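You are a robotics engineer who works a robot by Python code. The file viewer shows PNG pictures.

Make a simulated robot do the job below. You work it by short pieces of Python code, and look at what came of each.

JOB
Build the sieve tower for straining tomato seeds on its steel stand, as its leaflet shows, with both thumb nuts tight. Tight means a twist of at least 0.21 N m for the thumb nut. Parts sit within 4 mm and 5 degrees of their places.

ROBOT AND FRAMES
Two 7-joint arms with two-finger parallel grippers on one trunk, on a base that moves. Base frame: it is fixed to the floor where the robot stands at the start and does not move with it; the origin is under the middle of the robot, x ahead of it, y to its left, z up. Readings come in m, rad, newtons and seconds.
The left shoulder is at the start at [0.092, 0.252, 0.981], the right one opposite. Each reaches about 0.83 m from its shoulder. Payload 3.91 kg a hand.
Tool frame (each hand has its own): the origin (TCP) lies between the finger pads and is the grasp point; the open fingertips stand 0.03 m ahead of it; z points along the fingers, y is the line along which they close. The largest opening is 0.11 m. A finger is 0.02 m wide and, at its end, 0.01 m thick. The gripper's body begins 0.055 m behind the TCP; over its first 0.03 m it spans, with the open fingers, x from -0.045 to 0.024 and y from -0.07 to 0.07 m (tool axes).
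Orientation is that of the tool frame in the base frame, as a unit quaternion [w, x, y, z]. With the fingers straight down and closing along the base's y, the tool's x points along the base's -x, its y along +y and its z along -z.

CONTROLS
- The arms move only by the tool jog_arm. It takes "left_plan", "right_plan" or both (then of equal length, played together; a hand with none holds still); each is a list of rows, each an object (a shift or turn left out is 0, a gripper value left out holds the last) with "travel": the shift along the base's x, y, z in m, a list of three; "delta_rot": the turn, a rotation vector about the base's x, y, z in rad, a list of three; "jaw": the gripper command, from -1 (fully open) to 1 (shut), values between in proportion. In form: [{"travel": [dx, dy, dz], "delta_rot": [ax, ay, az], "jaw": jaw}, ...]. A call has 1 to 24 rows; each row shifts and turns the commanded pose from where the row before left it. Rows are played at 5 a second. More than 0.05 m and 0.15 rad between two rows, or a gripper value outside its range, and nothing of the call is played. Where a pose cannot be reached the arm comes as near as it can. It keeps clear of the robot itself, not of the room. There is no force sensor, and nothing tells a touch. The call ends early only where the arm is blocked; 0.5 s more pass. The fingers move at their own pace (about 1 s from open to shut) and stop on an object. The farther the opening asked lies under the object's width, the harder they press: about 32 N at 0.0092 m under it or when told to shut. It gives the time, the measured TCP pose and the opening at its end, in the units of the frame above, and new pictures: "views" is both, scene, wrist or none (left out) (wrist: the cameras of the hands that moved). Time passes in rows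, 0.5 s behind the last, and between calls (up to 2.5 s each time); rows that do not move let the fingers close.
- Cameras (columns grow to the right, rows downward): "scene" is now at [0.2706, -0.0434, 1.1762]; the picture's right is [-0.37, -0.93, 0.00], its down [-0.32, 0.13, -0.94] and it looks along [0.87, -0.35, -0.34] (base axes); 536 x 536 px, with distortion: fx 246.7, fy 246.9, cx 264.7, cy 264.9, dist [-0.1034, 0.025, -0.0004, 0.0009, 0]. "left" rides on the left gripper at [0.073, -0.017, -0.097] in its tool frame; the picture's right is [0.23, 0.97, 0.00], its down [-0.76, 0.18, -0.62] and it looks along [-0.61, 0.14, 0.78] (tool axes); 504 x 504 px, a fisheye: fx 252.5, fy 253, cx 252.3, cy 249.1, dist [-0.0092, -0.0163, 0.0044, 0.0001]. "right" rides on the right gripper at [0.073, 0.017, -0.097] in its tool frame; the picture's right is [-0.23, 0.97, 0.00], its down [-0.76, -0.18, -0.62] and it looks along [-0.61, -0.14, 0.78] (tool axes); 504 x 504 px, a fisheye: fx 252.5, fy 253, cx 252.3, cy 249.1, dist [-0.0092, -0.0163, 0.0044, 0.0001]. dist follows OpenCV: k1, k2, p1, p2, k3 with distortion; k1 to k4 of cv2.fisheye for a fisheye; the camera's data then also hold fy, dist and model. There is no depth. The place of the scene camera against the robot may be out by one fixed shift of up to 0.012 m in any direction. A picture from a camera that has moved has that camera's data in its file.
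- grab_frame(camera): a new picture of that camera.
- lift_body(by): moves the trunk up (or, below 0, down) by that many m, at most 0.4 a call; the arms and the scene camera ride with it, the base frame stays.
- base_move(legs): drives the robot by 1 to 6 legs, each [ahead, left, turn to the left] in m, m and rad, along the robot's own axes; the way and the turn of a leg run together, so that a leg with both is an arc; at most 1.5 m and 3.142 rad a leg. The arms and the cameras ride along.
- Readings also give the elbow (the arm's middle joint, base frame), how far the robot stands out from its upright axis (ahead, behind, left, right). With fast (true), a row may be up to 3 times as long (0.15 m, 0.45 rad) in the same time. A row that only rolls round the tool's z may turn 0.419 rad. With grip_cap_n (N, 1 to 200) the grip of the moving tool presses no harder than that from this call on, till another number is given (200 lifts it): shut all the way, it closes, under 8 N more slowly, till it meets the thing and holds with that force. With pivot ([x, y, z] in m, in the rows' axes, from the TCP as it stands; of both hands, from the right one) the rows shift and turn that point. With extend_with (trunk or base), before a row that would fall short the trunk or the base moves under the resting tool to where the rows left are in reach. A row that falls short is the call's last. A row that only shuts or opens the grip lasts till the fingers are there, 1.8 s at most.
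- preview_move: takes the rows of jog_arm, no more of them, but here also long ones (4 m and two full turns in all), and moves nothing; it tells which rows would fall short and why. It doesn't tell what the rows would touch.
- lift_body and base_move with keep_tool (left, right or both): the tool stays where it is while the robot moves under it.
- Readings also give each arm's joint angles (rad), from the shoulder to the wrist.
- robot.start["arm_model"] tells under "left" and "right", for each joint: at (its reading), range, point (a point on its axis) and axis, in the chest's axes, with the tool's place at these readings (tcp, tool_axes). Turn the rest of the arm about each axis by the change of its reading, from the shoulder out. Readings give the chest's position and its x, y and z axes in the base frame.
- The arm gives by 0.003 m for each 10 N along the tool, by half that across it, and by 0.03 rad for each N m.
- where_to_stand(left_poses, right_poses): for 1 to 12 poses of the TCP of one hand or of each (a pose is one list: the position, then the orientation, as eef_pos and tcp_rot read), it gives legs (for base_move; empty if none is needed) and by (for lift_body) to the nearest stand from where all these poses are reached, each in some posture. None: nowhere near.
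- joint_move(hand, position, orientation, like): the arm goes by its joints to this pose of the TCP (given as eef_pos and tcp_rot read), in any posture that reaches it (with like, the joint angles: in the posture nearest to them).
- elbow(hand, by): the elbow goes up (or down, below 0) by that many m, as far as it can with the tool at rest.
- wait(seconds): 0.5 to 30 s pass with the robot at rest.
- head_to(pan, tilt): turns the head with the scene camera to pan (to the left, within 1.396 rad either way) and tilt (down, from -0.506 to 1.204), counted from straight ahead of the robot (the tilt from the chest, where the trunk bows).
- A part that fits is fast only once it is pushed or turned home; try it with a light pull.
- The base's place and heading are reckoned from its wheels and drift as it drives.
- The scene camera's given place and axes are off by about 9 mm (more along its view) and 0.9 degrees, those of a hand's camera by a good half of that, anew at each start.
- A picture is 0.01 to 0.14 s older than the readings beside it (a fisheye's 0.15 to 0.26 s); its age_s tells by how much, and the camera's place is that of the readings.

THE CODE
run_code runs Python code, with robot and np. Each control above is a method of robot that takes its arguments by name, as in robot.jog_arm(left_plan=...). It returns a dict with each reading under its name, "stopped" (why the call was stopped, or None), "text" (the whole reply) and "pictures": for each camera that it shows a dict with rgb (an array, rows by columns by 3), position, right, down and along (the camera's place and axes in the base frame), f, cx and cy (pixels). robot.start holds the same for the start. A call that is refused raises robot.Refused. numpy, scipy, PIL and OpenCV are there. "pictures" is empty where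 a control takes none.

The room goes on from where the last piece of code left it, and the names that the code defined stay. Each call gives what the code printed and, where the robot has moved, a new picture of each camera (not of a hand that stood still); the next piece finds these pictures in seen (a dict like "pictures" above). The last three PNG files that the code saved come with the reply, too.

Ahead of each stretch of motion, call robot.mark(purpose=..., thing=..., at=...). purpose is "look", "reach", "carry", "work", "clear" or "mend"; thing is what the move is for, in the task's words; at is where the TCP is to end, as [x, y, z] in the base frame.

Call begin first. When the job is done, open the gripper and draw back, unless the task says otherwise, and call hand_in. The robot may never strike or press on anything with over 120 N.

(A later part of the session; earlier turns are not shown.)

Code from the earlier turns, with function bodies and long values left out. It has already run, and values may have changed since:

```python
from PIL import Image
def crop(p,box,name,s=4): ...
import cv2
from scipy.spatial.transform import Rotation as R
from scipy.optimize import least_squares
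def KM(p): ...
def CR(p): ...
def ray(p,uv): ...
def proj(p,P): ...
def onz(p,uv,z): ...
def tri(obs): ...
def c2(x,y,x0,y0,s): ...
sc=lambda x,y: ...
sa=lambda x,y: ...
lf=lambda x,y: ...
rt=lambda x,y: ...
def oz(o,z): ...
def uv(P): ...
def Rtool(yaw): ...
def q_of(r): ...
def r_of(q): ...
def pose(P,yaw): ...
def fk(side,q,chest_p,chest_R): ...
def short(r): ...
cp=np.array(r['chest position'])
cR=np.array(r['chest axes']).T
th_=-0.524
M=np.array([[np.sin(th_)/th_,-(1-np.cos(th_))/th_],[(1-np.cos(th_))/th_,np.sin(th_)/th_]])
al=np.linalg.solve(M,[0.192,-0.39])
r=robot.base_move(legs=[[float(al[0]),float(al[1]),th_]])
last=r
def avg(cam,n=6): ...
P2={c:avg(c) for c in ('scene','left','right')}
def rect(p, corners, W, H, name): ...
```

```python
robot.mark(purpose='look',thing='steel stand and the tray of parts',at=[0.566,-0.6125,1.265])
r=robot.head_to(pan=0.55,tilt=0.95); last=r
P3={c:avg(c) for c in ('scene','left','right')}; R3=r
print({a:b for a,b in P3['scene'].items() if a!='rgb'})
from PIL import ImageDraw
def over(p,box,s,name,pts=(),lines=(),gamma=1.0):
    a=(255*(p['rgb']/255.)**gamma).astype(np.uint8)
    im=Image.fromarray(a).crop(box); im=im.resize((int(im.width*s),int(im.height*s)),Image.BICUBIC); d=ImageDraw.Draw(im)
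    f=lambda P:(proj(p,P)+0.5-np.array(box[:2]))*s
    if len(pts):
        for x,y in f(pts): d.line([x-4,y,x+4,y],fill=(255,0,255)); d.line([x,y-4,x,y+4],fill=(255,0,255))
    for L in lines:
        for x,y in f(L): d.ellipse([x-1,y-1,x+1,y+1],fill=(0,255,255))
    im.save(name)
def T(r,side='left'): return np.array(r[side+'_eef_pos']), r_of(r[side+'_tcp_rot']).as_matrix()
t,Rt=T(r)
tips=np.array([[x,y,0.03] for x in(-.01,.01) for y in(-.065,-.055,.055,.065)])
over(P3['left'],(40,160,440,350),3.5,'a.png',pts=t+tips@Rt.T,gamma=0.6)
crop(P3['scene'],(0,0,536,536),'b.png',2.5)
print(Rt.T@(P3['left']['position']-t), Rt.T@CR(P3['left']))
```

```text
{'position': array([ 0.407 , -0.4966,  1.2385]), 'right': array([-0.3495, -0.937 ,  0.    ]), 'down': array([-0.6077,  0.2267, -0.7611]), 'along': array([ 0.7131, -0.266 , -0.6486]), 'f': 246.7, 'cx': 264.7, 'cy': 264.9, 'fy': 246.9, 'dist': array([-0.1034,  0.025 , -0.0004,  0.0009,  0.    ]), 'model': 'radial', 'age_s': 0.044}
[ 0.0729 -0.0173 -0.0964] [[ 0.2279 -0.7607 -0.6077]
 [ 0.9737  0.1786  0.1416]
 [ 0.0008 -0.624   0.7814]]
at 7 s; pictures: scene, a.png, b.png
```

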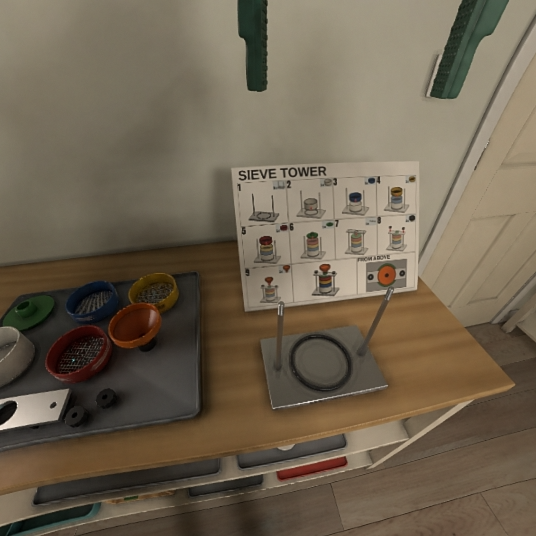

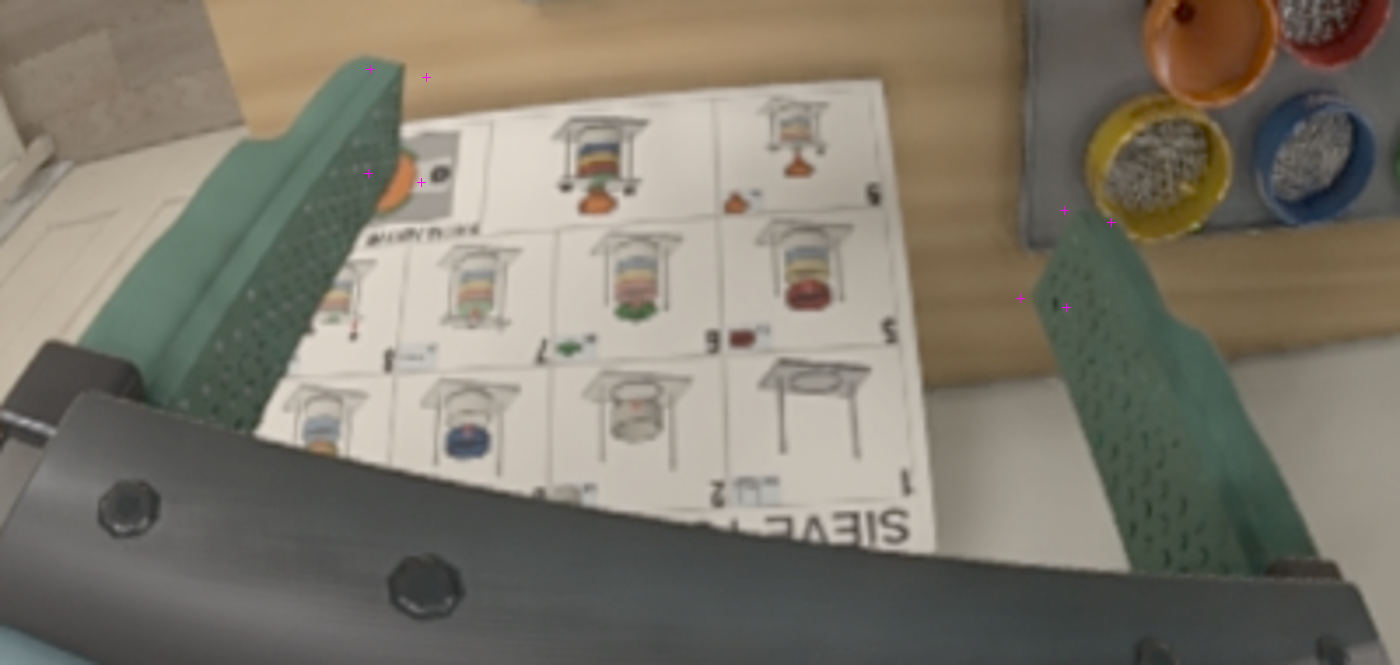

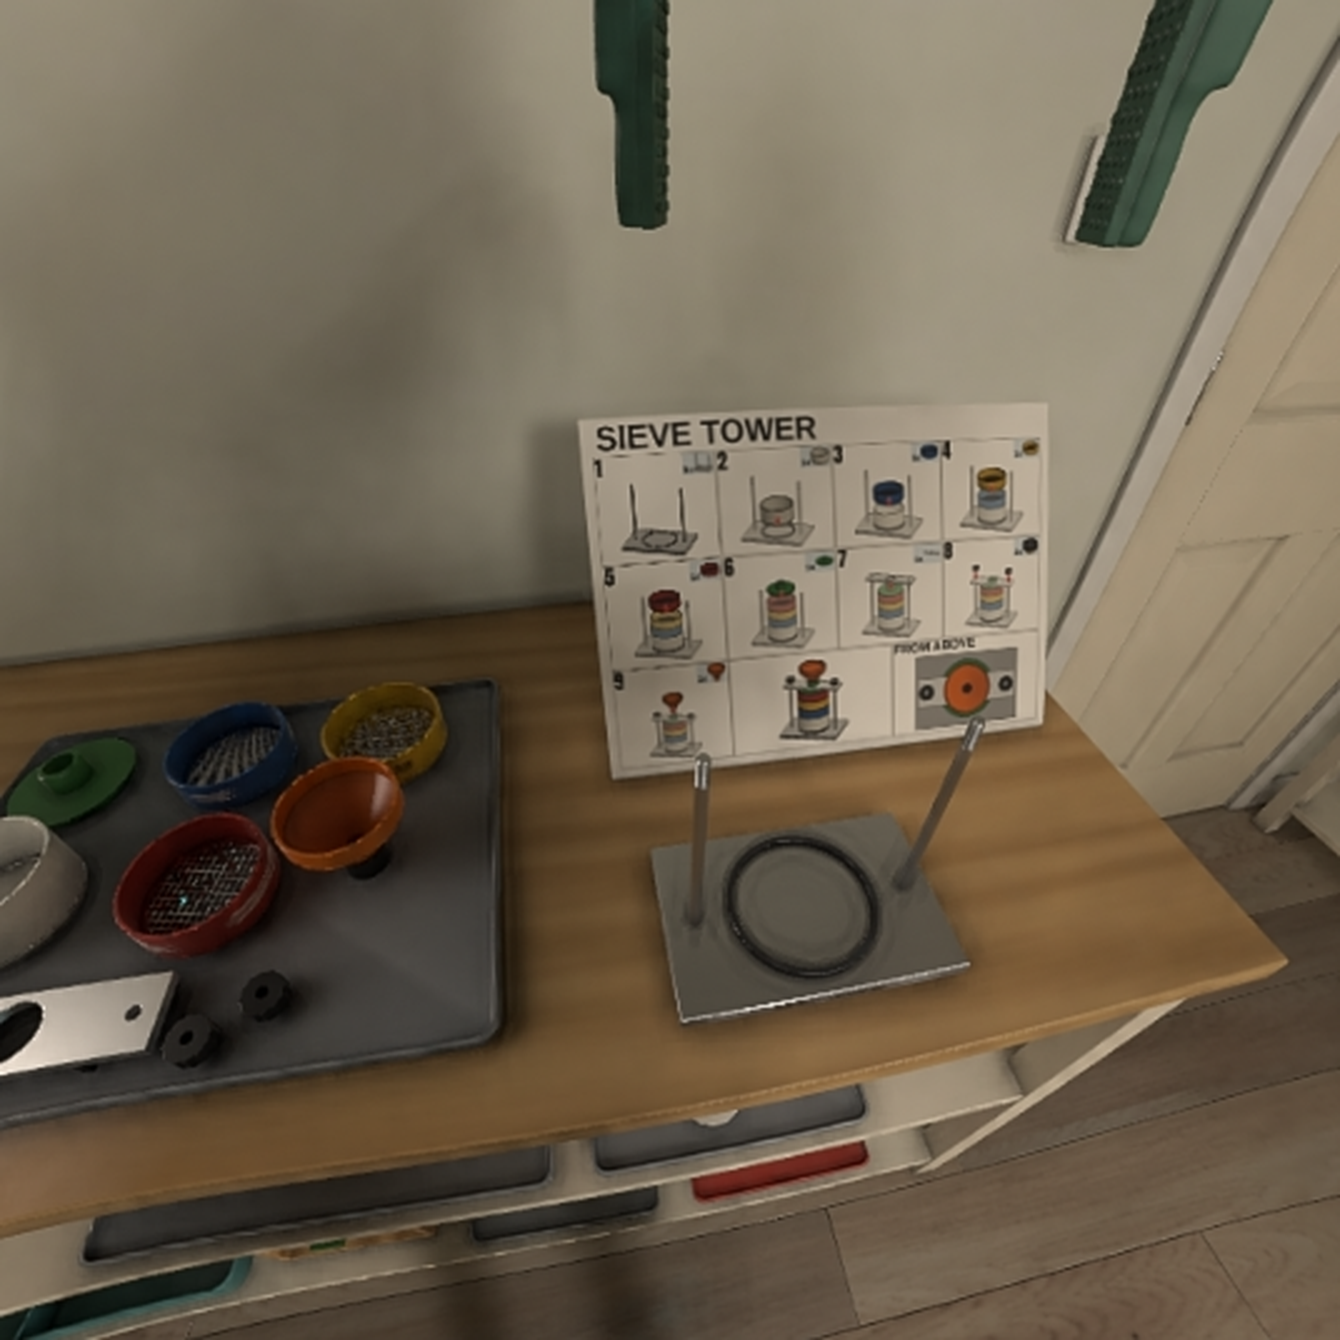

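```python
print(r['text']); print({a:b for a,b in r['pictures']['scene'].items() if a!='rgb'})
print({a:b for a,b in P2['scene'].items() if a!='rgb'})
over(P3['scene'],(0,260,210,450),6.5,'a.png',gamma=0.65)
over(P3['scene'],(240,275,410,420),8,'b.png',gamma=0.65)
over(P3['left'],(320,85,495,240),8,'c.png',gamma=0.65)
```

```text
t: 7.0
left_eef_pos: [0.5658, -0.6122, 1.2654]
left_tcp_rot: [0.0, 0.26, 0.966, 0.001]
left_grip_width: 0.11
left_joint angles: [2.878, 0.059, -1.471, 1.079, -0.915, 2.011, -1.93]
left_elbow: [0.5862, -0.3379, 1.3083]
right_eef_pos: [0.2517, -0.8709, 1.2284]
right_tcp_rot: [-0.001, 0.261, 0.965, 0.0]
right_grip_width: 0.11
right_joint angles: [0.843, 2.234, 0.394, 1.881, 2.468, -1.93, 0.52]
right_elbow: [-0.0292, -0.8524, 1.2898]
trunk travel left (down, up): [-0.34, 0.174]
robot x, y, heading: [0.1967, -0.3947, -0.523]
stands out: [0.48, 0.308, 0.315, 0.588]
chest position: [0.2428, -0.422, 1.087]
chest axes: [[0.7379, -0.4296, -0.5206], [0.5031, 0.8642, 0.0], [0.4499, -0.2619, 0.8538]]
head pan, tilt: [0.171, 0.705]
cut short: leg 1
{'position': array([ 0.407 , -0.4966,  1.2385]), 'right': array([-0.3495, -0.937 ,  0.    ]), 'down': array([-0.6077,  0.2267, -0.7611]), 'along': array([ 0.7131, -0.266 , -0.6486]), 'f': 246.7, 'cx': 264.7, 'cy': 264.9, 'fy': 246.9, 'dist': array([-0.1034,  0.025 , -0.0004,  0.0009,  0.    ]), 'model': 'radial', 'age_s': 0.044}
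{'position': array([ 0.3816, -0.5525,  1.278 ]), 'right': array([-0.7888, -0.6146, -0.0002]), 'down': array([-0.2109,  0.2709, -0.9392]), 'along': array([ 0.5773, -0.7408, -0.3433]), 'f': 246.7, 'cx': 264.7, 'cy': 264.9, 'fy': 246.9, 'dist': array([-0.1034,  0.025 , -0.0004,  0.0009,  0.    ]), 'model': 'radial', 'age_s': 0.046}
at 7 s; pictures: a.png, b.png, c.png
```

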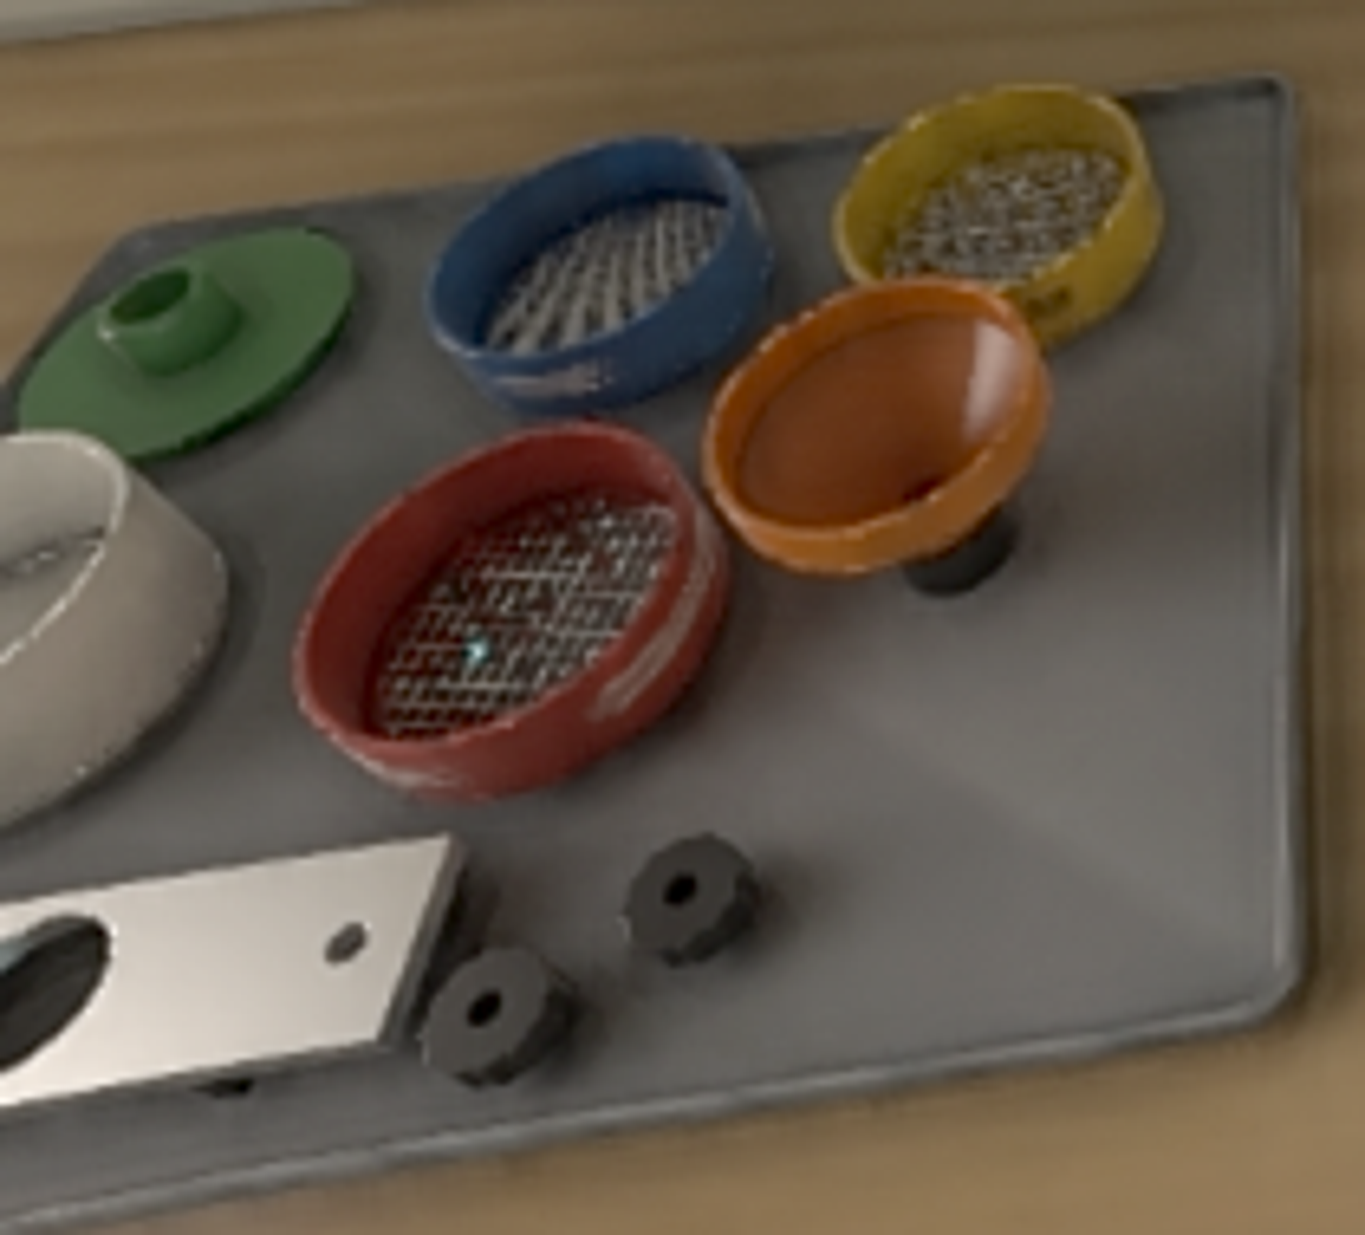

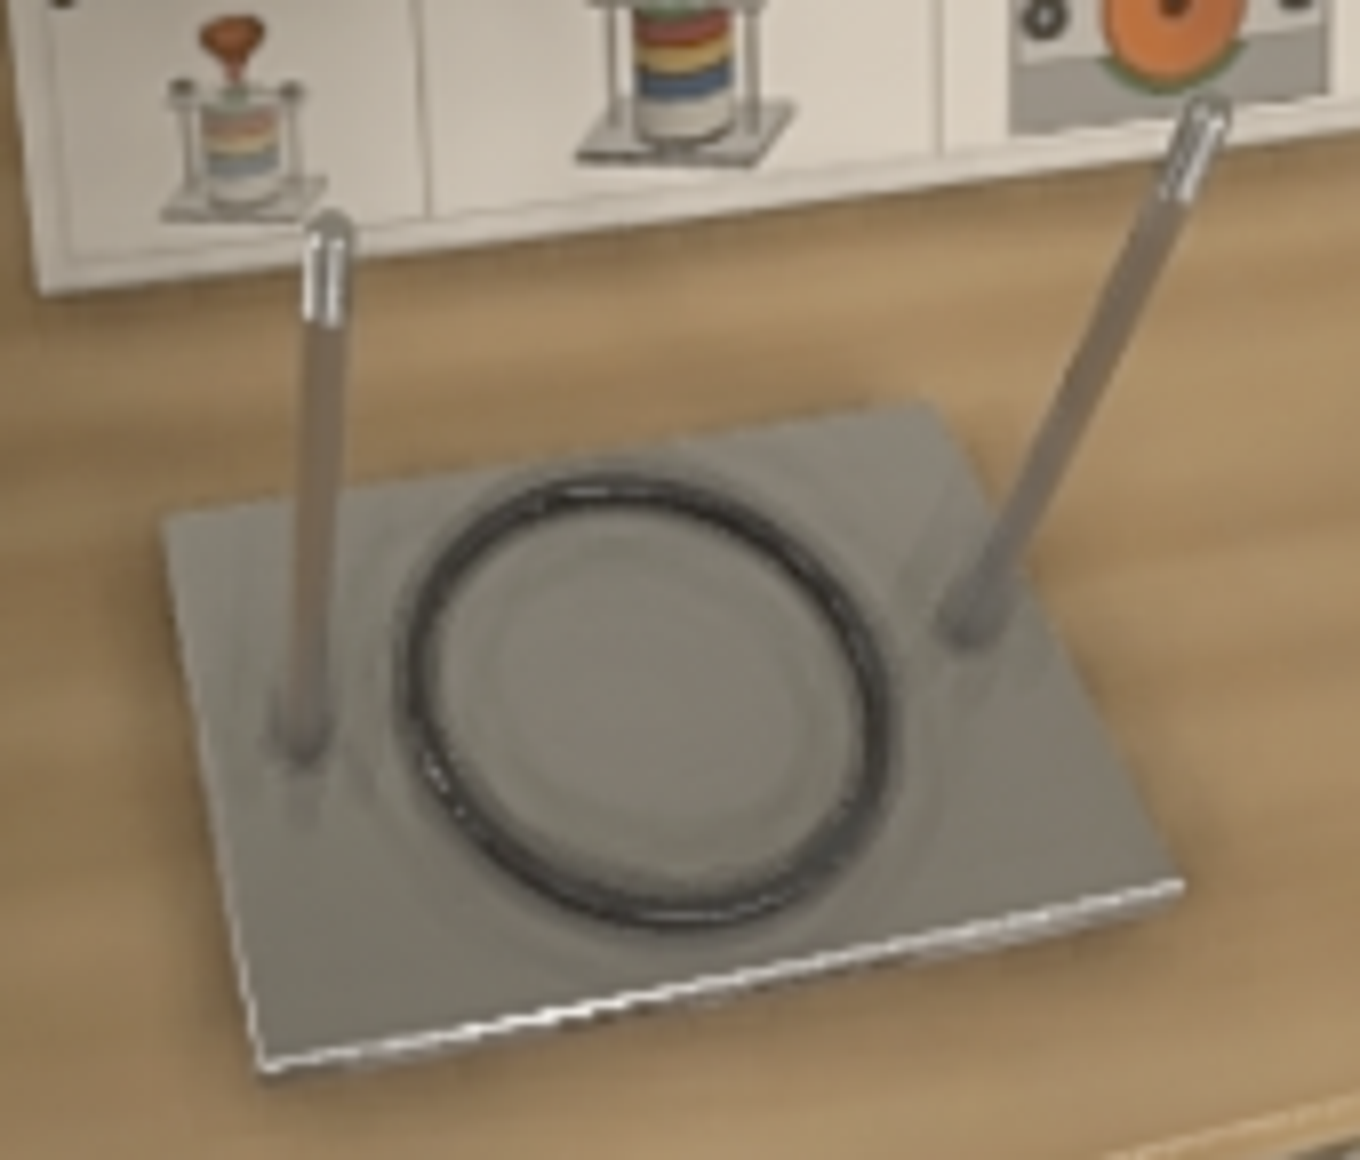

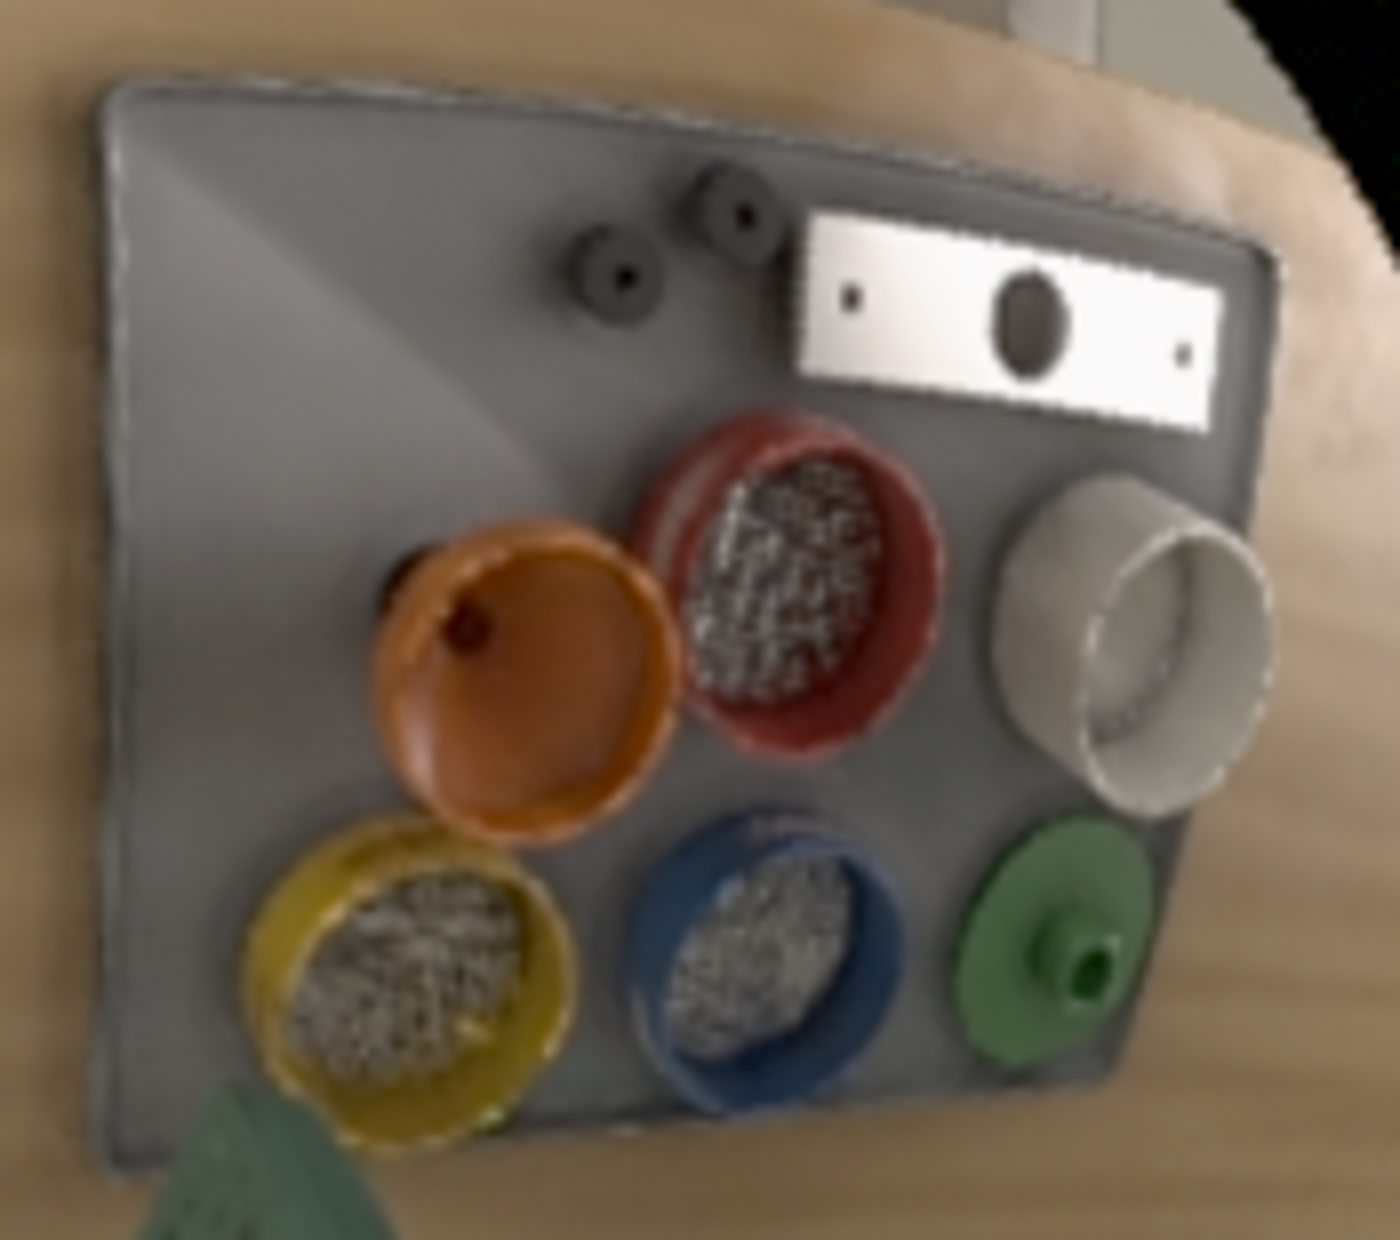

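```python
over(P3['left'],(155,80,295,170),10,'a.png',gamma=0.65)
over(P3['right'],(355,110,504,250),9,'b.png',gamma=0.65)
over(P2['scene'],(110,370,300,536),7,'c.png',gamma=0.65)
```

```text
at 7 s; pictures: a.png, b.png, c.png
```

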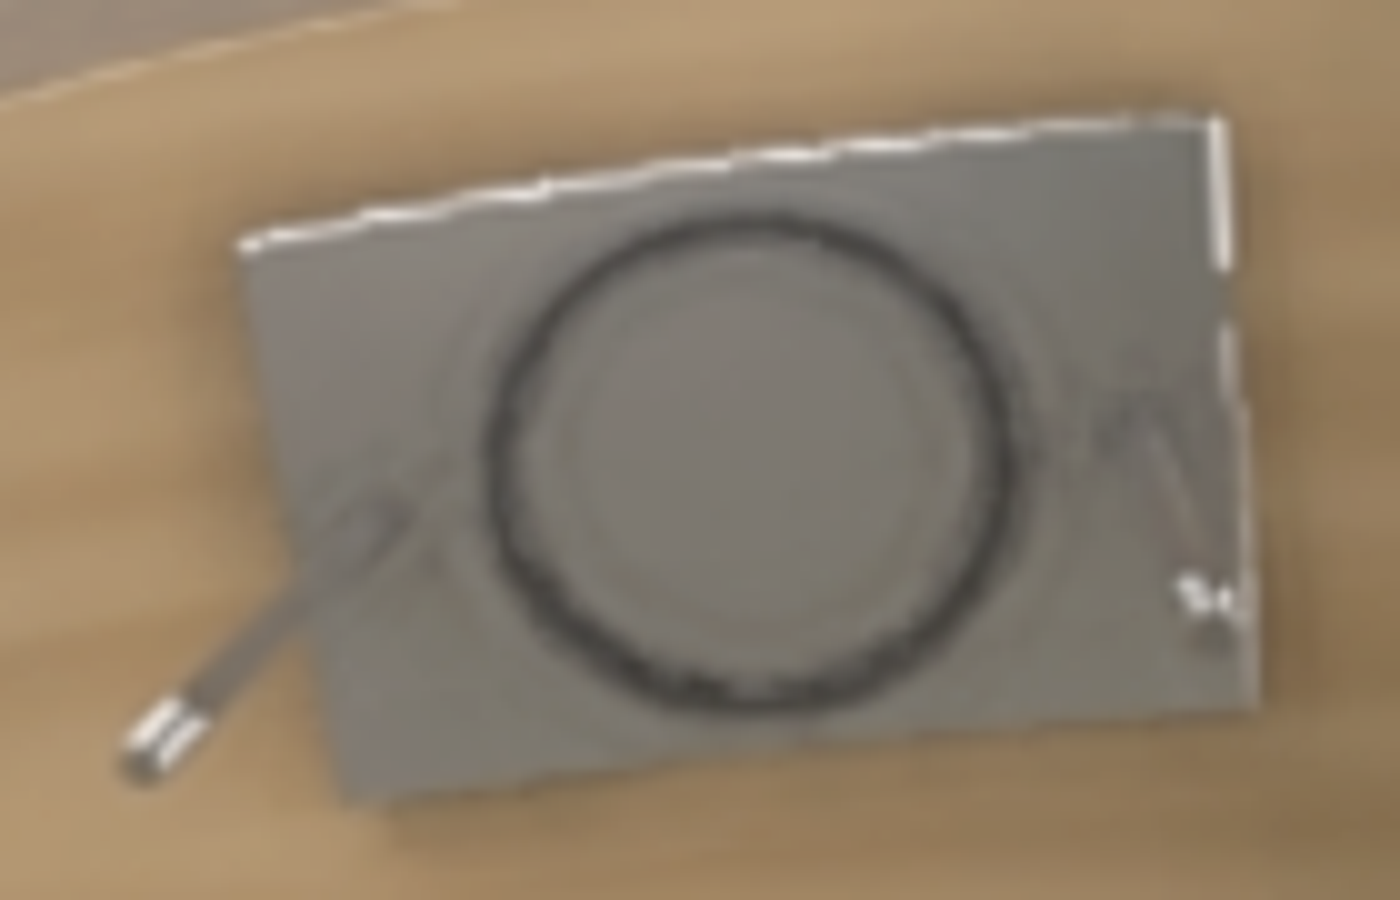

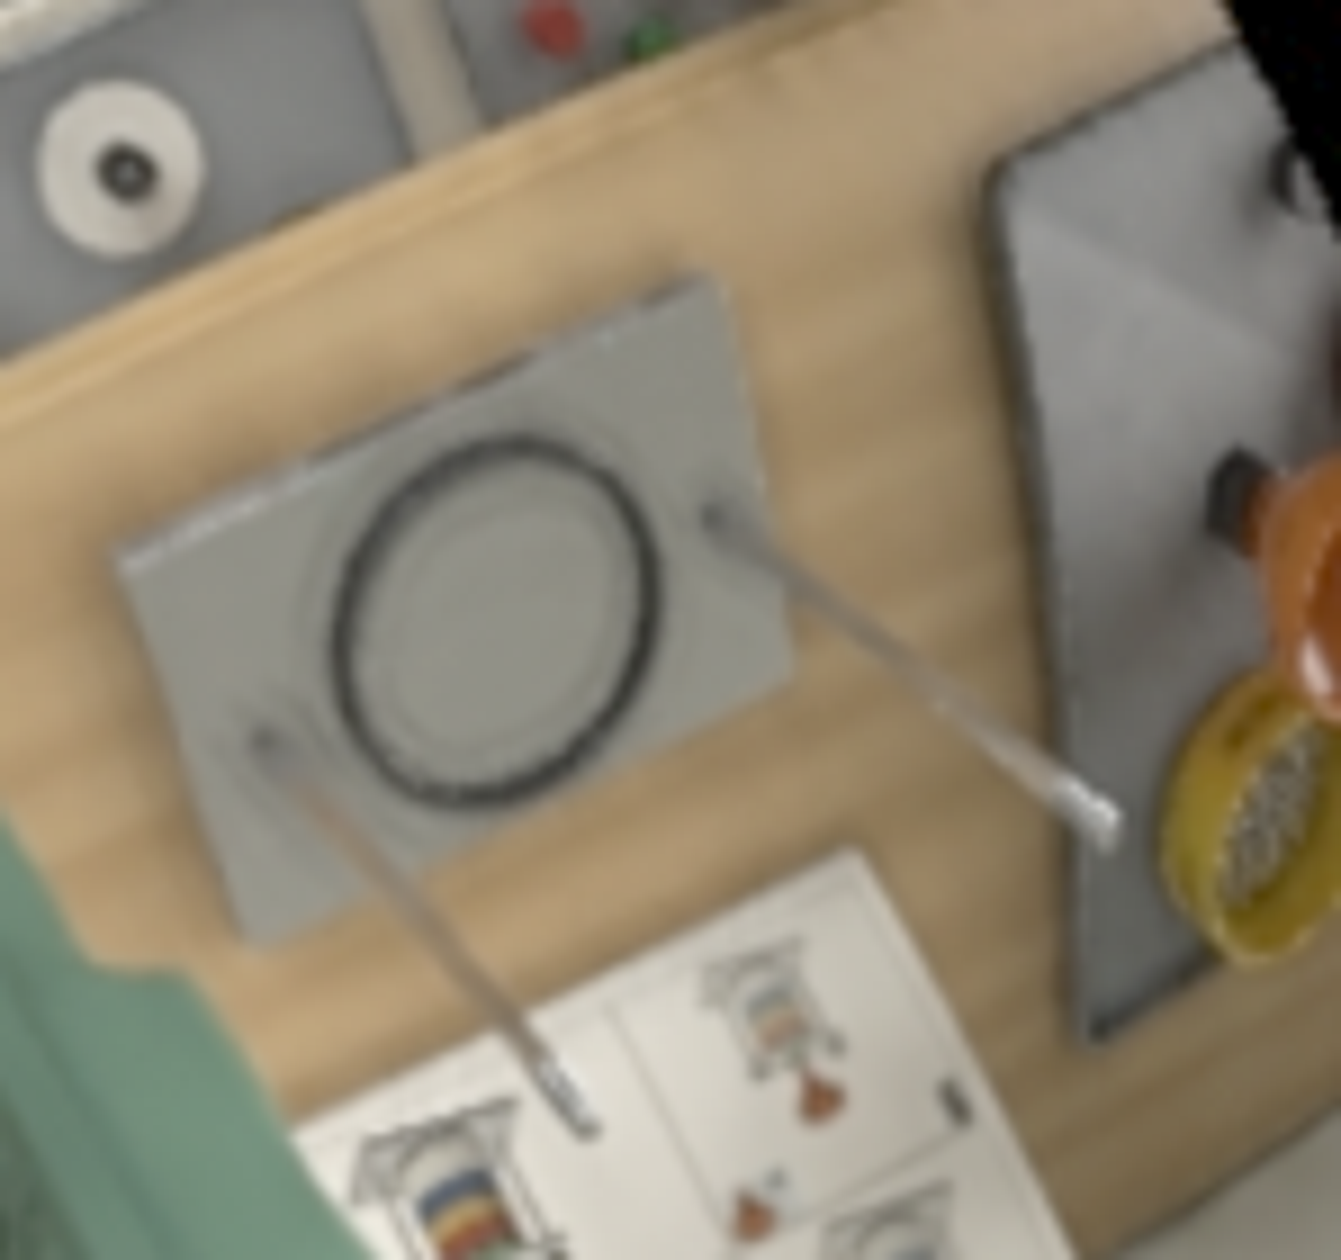

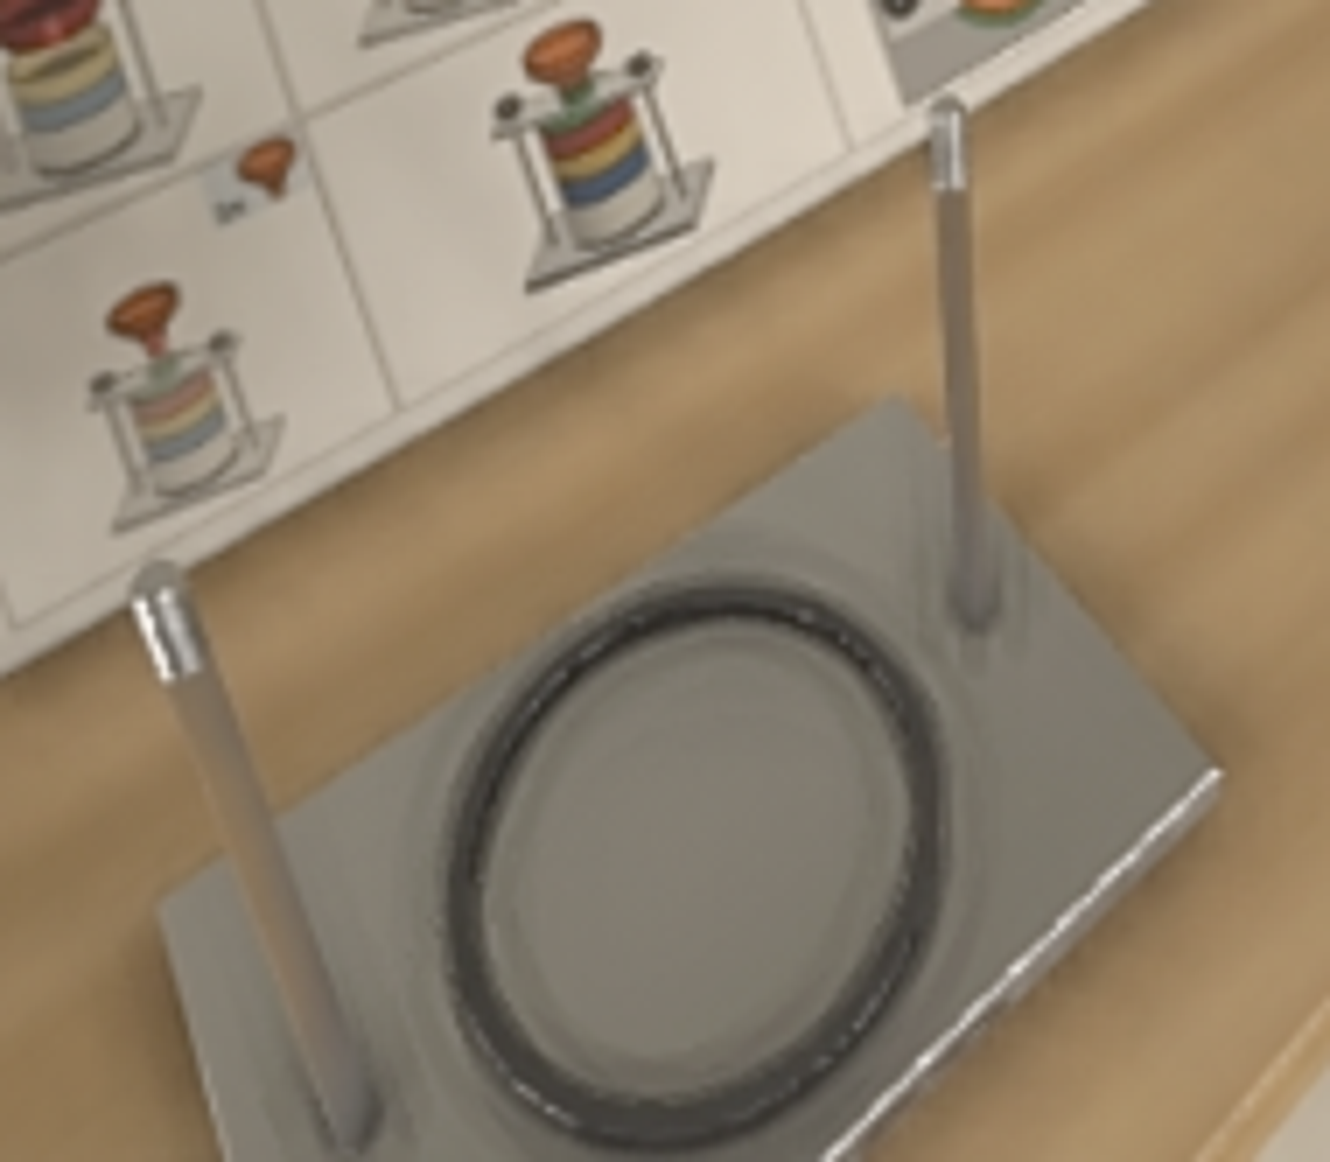

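```python
VIEWS={'s2':(P2['scene'],'scene'),'s3':(P3['scene'],'scene'),'l3':(P3['left'],'left'),'r3':(P3['right'],'right')}
OBS=[];COBS=[]
def add(v,box,s,**kw):
    for k,xy in kw.items():
        if isinstance(xy,list): 
            COBS.append((v,k,np.array([c2(x,y,box[0],box[1],s) for x,y in xy])))
        else: OBS.append((v,k,c2(xy[0],xy[1],box[0],box[1],s)))
add('s3',(240,275),8,stFL=(262,1070),stFR=(1186,882),stBL=(160,520),stBR=(930,397),rodLt=(329,226),rodRt=(1208,110))
add('s2',(110,370),7,stFR=(1222,770),stBL=(157,905),stBR=(896,393),rodLt=(157,578),rodRt=(947,106))
add('l3',(155,80),10,stFL=(1224,117),stFR=(236,241),stBL=(1260,707),stBR=(343,808),rodLt=(1213,630),rodRt=(143,766))
add('r3',(355,110),9,stFL=(714,278),stFR=(118,566),stBL=(797,678),stBR=(250,950),rodLt=(1108,835),rodRt=(590,1130))
add('s3',(0,260),6.5,nutA=(680,888),nutB=(484,1008),barR=(346,943),lidT=(153,293),barFR=(383,1040),barBR=(452,833),trBR=(1285,78))
add('l3',(320,85),8,nutA=(626,276),nutB=(744,215),barR=(851,297),barL=(1184,354),lidT=(1091,972),barFR=(812,212),barBR=(802,372),trBR=(108,1170))
add('r3',(355,110),9,trBR=(1088,1050))
add('s3',(0,260),6.5,red=[(300,660),(350,560),(440,475),(560,428),(650,455),(692,530),(668,620),(590,690),(490,738),(380,748),(320,715)],
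    blue=[(432,300),(470,222),(560,160),(650,140),(720,160),(738,215),(690,285),(610,335),(510,358),(450,340)],
    yel=[(840,230),(880,155),(960,102),(1050,88),(1120,115),(1140,175),(1100,240),(1040,280)],
    fun=[(708,450),(745,360),(820,302),(910,282),(990,295),(1030,350),(1010,425),(940,490),(840,528),(750,515)],
    pan=[(30,434),(90,445),(122,485),(105,550),(55,615),(5,660)])
add('l3',(320,85),8,pan=[(1190,530),(1245,555),(1273,650),(1245,755),(1165,812),(1100,775),(1086,690),(1115,585)],
    red=[(810,432),(900,470),(942,580),(900,700),(800,758),(720,730),(682,600),(720,490)],
    blue=[(810,830),(880,865),(905,950),(860,1050),(750,1110),(680,1080),(665,990),(720,880)],
    yel=[(440,860),(530,885),(575,980),(520,1095),(400,1150),(275,1020),(330,910)],
    fun=[(540,540),(640,575),(682,680),(640,785),(520,843),(425,800),(398,690),(440,590)])
CIRC0={'pan':[0.755,-0.098,0.88,0.047],'red':[0.725,-0.25,0.86,0.047],'blue':[0.855,-0.254,0.86,0.047],'yel':[0.838,-0.388,0.86,0.047],'fun':[0.71,-0.358,0.90,0.04]}
CAL={c:np.zeros(6) for c in ('scene','left','right')}
def corr(p,c):
    q=dict(p); Rm=CR(p); q['position']=p['position']+Rm@c[:3]; R2_=Rm@R.from_rotvec(c[3:6]).as_matrix()
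    q['right'],q['down'],q['along']=R2_.T; return q
def circ_res(p,uvs,c):
    X=onz(p,uvs,c[2]); d=X[:,:2]-c[:2]; n=d/np.linalg.norm(d,axis=1)[:,None]
    Q=np.c_[c[:2]+n*c[3],np.full(len(n),c[2])]; tq=np.c_[-n[:,1],n[:,0],np.zeros(len(n))]
    a=proj(p,Q); b=proj(p,Q+1e-4*tq)-a; b/=np.linalg.norm(b,axis=1)[:,None]
    e=uvs-a; return e[:,0]*b[:,1]-e[:,1]*b[:,0]
EXTRA=[]
LM={};CI={};VC={}
def BA(verbose=True):
    cams=list(CAL); vs=list(VIEWS)
    cnt={}
    for v,k,_ in OBS: cnt.setdefault(k,set()).add(v)
    ks=[k for k in cnt if len(cnt[k])>1]; cs=sorted({k for _,k,_ in COBS})
    for k in ks:
        if k not in LM: LM[k]=tri([(VIEWS[v][0],u) for v,kk,u in OBS if kk==k])[0]
    x0=np.concatenate([CAL[c] for c in cams]+[VC.get(v,np.zeros(6)) for v in vs]+[LM[k] for k in ks]+[CI.get(k,CIRC0[k]) for k in cs])
    def unp(x):
        i=0;cal={};vc={};lm={};ci={}
        for c in cams: cal[c]=x[i:i+6];i+=6
        for v in vs: vc[v]=x[i:i+6];i+=6
        for k in ks: lm[k]=x[i:i+3];i+=3
        for k in cs: ci[k]=x[i:i+4];i+=4
        return cal,vc,lm,ci
    byv={v:[(k,u) for vv,k,u in OBS if vv==v and k in ks] for v in vs}
    def f(x,show=False):
        cal,vc,lm,ci=unp(x); res=[]
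        for c in cams: res.append(cal[c]/(np.array([.007,.007,.009,.012,.012,.012]) if c=='scene' else np.array([.003,.003,.004,.006,.006,.006])))
        for v in vs:
            res.append(vc[v]/np.array([.0004]*3+[.0015]*3))
            p=corr(VIEWS[v][0],cal[VIEWS[v][1]]+vc[v])
            if byv[v]:
                e=proj(p,[lm[k] for k,_ in byv[v]])-np.array([u for _,u in byv[v]]); res.append(e.ravel()/0.4)
                if show: print(v,{k:tuple(ee.round(1).tolist()) for (k,_),ee in zip(byv[v],e) if np.abs(ee).max()>0.7},'rms %.2f'%e.std())
            for vv,k,uvs in COBS:
                if vv==v:
                    e=circ_res(p,uvs,ci[k]); res.append(e/0.6*min(1,np.sqrt(10/len(e))))
                    if show: print('   ',v,k,'%.2f'%np.sqrt((e**2).mean()))
        for g in EXTRA: res.append(np.atleast_1d(g(cal,lm,ci,show)))
        return np.concatenate(res)
    s=least_squares(f,x0,loss='soft_l1',f_scale=2,x_scale=1e-3,max_nfev=30)
    cal,vc,lm,ci=unp(s.x); CAL.update(cal);VC.update(vc);LM.update(lm);CI.update(ci)
    sd=unp(np.sqrt(np.diag(np.linalg.pinv(s.jac.T@s.jac))))
    if verbose:
        f(s.x,True)
        for c in cams: print(c,cal[c],sd[0][c])
        for k in ks: print(k,lm[k],sd[2][k])
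        for k in cs: print(k,ci[k],sd[3][k])
EXTRA.append(lambda cal,lm,ci,show:np.array([lm['stFL'][2]-lm['stFR'][2],lm['stFL'][2]-lm['stBL'][2],lm['stFL'][2]-lm['stBR'][2],lm['rodLt'][2]-lm['rodRt'][2],lm['nutA'][2]-lm['nutB'][2],
   *((lm['rodLt']+lm['rodRt'])/2-(lm['stFL']+lm['stFR']+lm['stBL']+lm['stBR'])/4)[:2]])/0.0004)
BA()
```

```text
s2 {} rms 0.11
s3 {} rms 0.20
    s3 red 0.94
    s3 blue 0.29
    s3 yel 0.21
    s3 fun 0.40
    s3 pan 0.21
l3 {} rms 0.22
    l3 pan 0.39
    l3 red 0.43
    l3 blue 0.47
    l3 yel 0.20
    l3 fun 0.43
r3 {} rms 0.28
scene [ 0.0044 -0.006  -0.0072  0.0107 -0.0057  0.0031] [0.0023 0.0025 0.0022 0.0037 0.0044 0.0031]
left [-0.004   0.0027  0.0057 -0.0027  0.0027 -0.0048] [0.0023 0.0027 0.0025 0.0033 0.0039 0.0037]
right [ 0.0012 -0.0032 -0.0043 -0.001   0.0031  0.0006] [0.0028 0.0024 0.003  0.0037 0.0044 0.004 ]
stFL [ 0.535  -0.5581  0.8361] [0.0028 0.0024 0.0061]
stFR [ 0.4968 -0.7528  0.8362] [0.0027 0.0029 0.0061]
stBL [ 0.6617 -0.5823  0.8361] [0.004  0.0026 0.0062]
stBR [ 0.6234 -0.7772  0.8361] [0.0038 0.0032 0.0062]
rodLt [ 0.5945 -0.591   1.0093] [0.0033 0.0024 0.0043]
rodRt [ 0.5645 -0.7439  1.0093] [0.0032 0.0029 0.0043]
nutA [ 0.6355 -0.3056  0.8474] [0.0046 0.0053 0.0082]
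nutB [ 0.6198 -0.2615  0.8474] [0.0043 0.006  0.0082]
barR [ 0.6471 -0.2241  0.8475] [0.0051 0.0071 0.0089]
lidT [ 0.8915 -0.1126  0.8684] [0.0097 0.0101 0.0092]
barFR [ 0.6206 -0.2372  0.8457] [0.0046 0.0068 0.009 ]
barBR [ 0.669 -0.245  0.848] [0.0053 0.0066 0.0087]
trBR [ 0.8982 -0.4988  0.841 ] [0.0084 0.0038 0.0084]
blue [ 0.8617 -0.2619  0.8713  0.05  ] [0.0082 0.0067 0.0082 0.001 ]
fun [ 0.7319 -0.3704  0.902   0.0436] [0.0055 0.0044 0.0068 0.0007]
pan [ 0.7707 -0.0985  0.8814  0.0511] [0.0072 0.0098 0.0085 0.0012]
red [ 0.7358 -0.2531  0.8623  0.052 ] [0.0061 0.0064 0.0081 0.001 ]
yel [ 0.85   -0.3936  0.8625  0.0517] [0.0077 0.0047 0.008  0.001 ]
at 7 s; pictures: none, as the robot has not moved
```

```python
from scipy.spatial.transform import Slerp
def yaw_of(Rm): return np.arctan2(-Rm[0,1],Rm[1,1])
def jaw_of(w): return float(np.clip(1-2*w/0.11,-1,1))
def plan(p0,R0,way,vmax=0.045,wmax=0.13,jaw=None,blend=0.04,ease=2):
    # way: list of (pos,Rotation); corners rounded; eased speed
    P=[np.array(p0,float)]+[np.array(w[0],float) for w in way]; Rs=[R0]+[w[1] for w in way]
    cost=[max(np.linalg.norm(P[i+1]-P[i])/vmax,(Rs[i+1]*Rs[i].inv()).magnitude()/wmax,1e-3) for i in range(len(way))]
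    s=np.r_[0,np.cumsum(cost)]; sl=Slerp(s,R.concatenate(Rs)); tot=s[-1]
    g=np.linspace(0,tot,600); Pd=np.stack([np.interp(g,s,np.array(P)[:,k]) for k in range(3)],1)
    for i in range(1,len(P)-1):
        la=np.linalg.norm(P[i]-P[i-1]); lb=np.linalg.norm(P[i+1]-P[i])
        if min(la,lb)<1e-6: continue
        fa=min(blend/la,.45); fb=min(blend/lb,.45); sa_=s[i]-fa*cost[i-1]; sb=s[i]+fb*cost[i]
        A=P[i]+(P[i-1]-P[i])*fa; B=P[i]+(P[i+1]-P[i])*fb; m=(g>sa_)&(g<sb); u=np.interp(g[m],[sa_,s[i],sb],[0,.5,1])[:,None]
        Pd[m]=(1-u)**2*A+2*u*(1-u)*P[i]+u*u*B
    n=1
    while True:
        w=np.array([min(1,(i+1)/(ease+1),(n-i)/(ease+1)) for i in range(n)])
        if w.sum()>=tot: break
        n+=1
    ss=np.clip(np.r_[0,np.cumsum(w)]/w.sum()*tot,0,tot)
    Q=np.stack([np.interp(ss,g,Pd[:,k]) for k in range(3)],1); RR=sl(ss); rows=[]
    for i in range(n):
        row={'travel':(Q[i+1]-Q[i]).tolist(),'delta_rot':(RR[i+1]*RR[i].inv()).as_rotvec().tolist()}
        if jaw is not None: row['jaw']=jaw
        rows.append(row)
    return rows
def cur(side='left'): return np.array(last[side+'_eef_pos']), r_of(last[side+'_tcp_rot'])
def prev(way,side='left'):
    p,Rc=cur(side); rows=[]
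    for q,Rq in way:
        rows.append({'travel':(np.array(q)-p).tolist(),'delta_rot':(Rq*Rc.inv()).as_rotvec().tolist()}); p=np.array(q);Rc=Rq
    print(robot.preview_move(**{side+'_plan':rows})['text'])
C=np.array([0.5795,-0.6675])
prev([([0.68,-0.35,1.15],Rtool(-0.35)),([0.77,-0.0985,1.02],Rtool(-0.2)),([0.77,-0.0985,0.885],Rtool(-0.2)),([0.77,-0.0985,1.05],Rtool(-0.2)),([*C,1.10],Rtool(-1.24)),([*C,0.89],Rtool(-1.24)),([*C,1.12],Rtool(-1.24))])
print(len(plan(*cur(),[([0.77,-0.0985,1.02],Rtool(-0.2))])))
```

```text
left hand would fall short: row 2, 5, 6, 7 (row 2: joint 1, 6 at its end (1 is at the shoulder); short by 0.087 m and 0.035 rad; another posture of the arm reaches the last pose; with extend_with the robot looks for a place from which the rows are in reach)
16
at 7 s; pictures: scene
```

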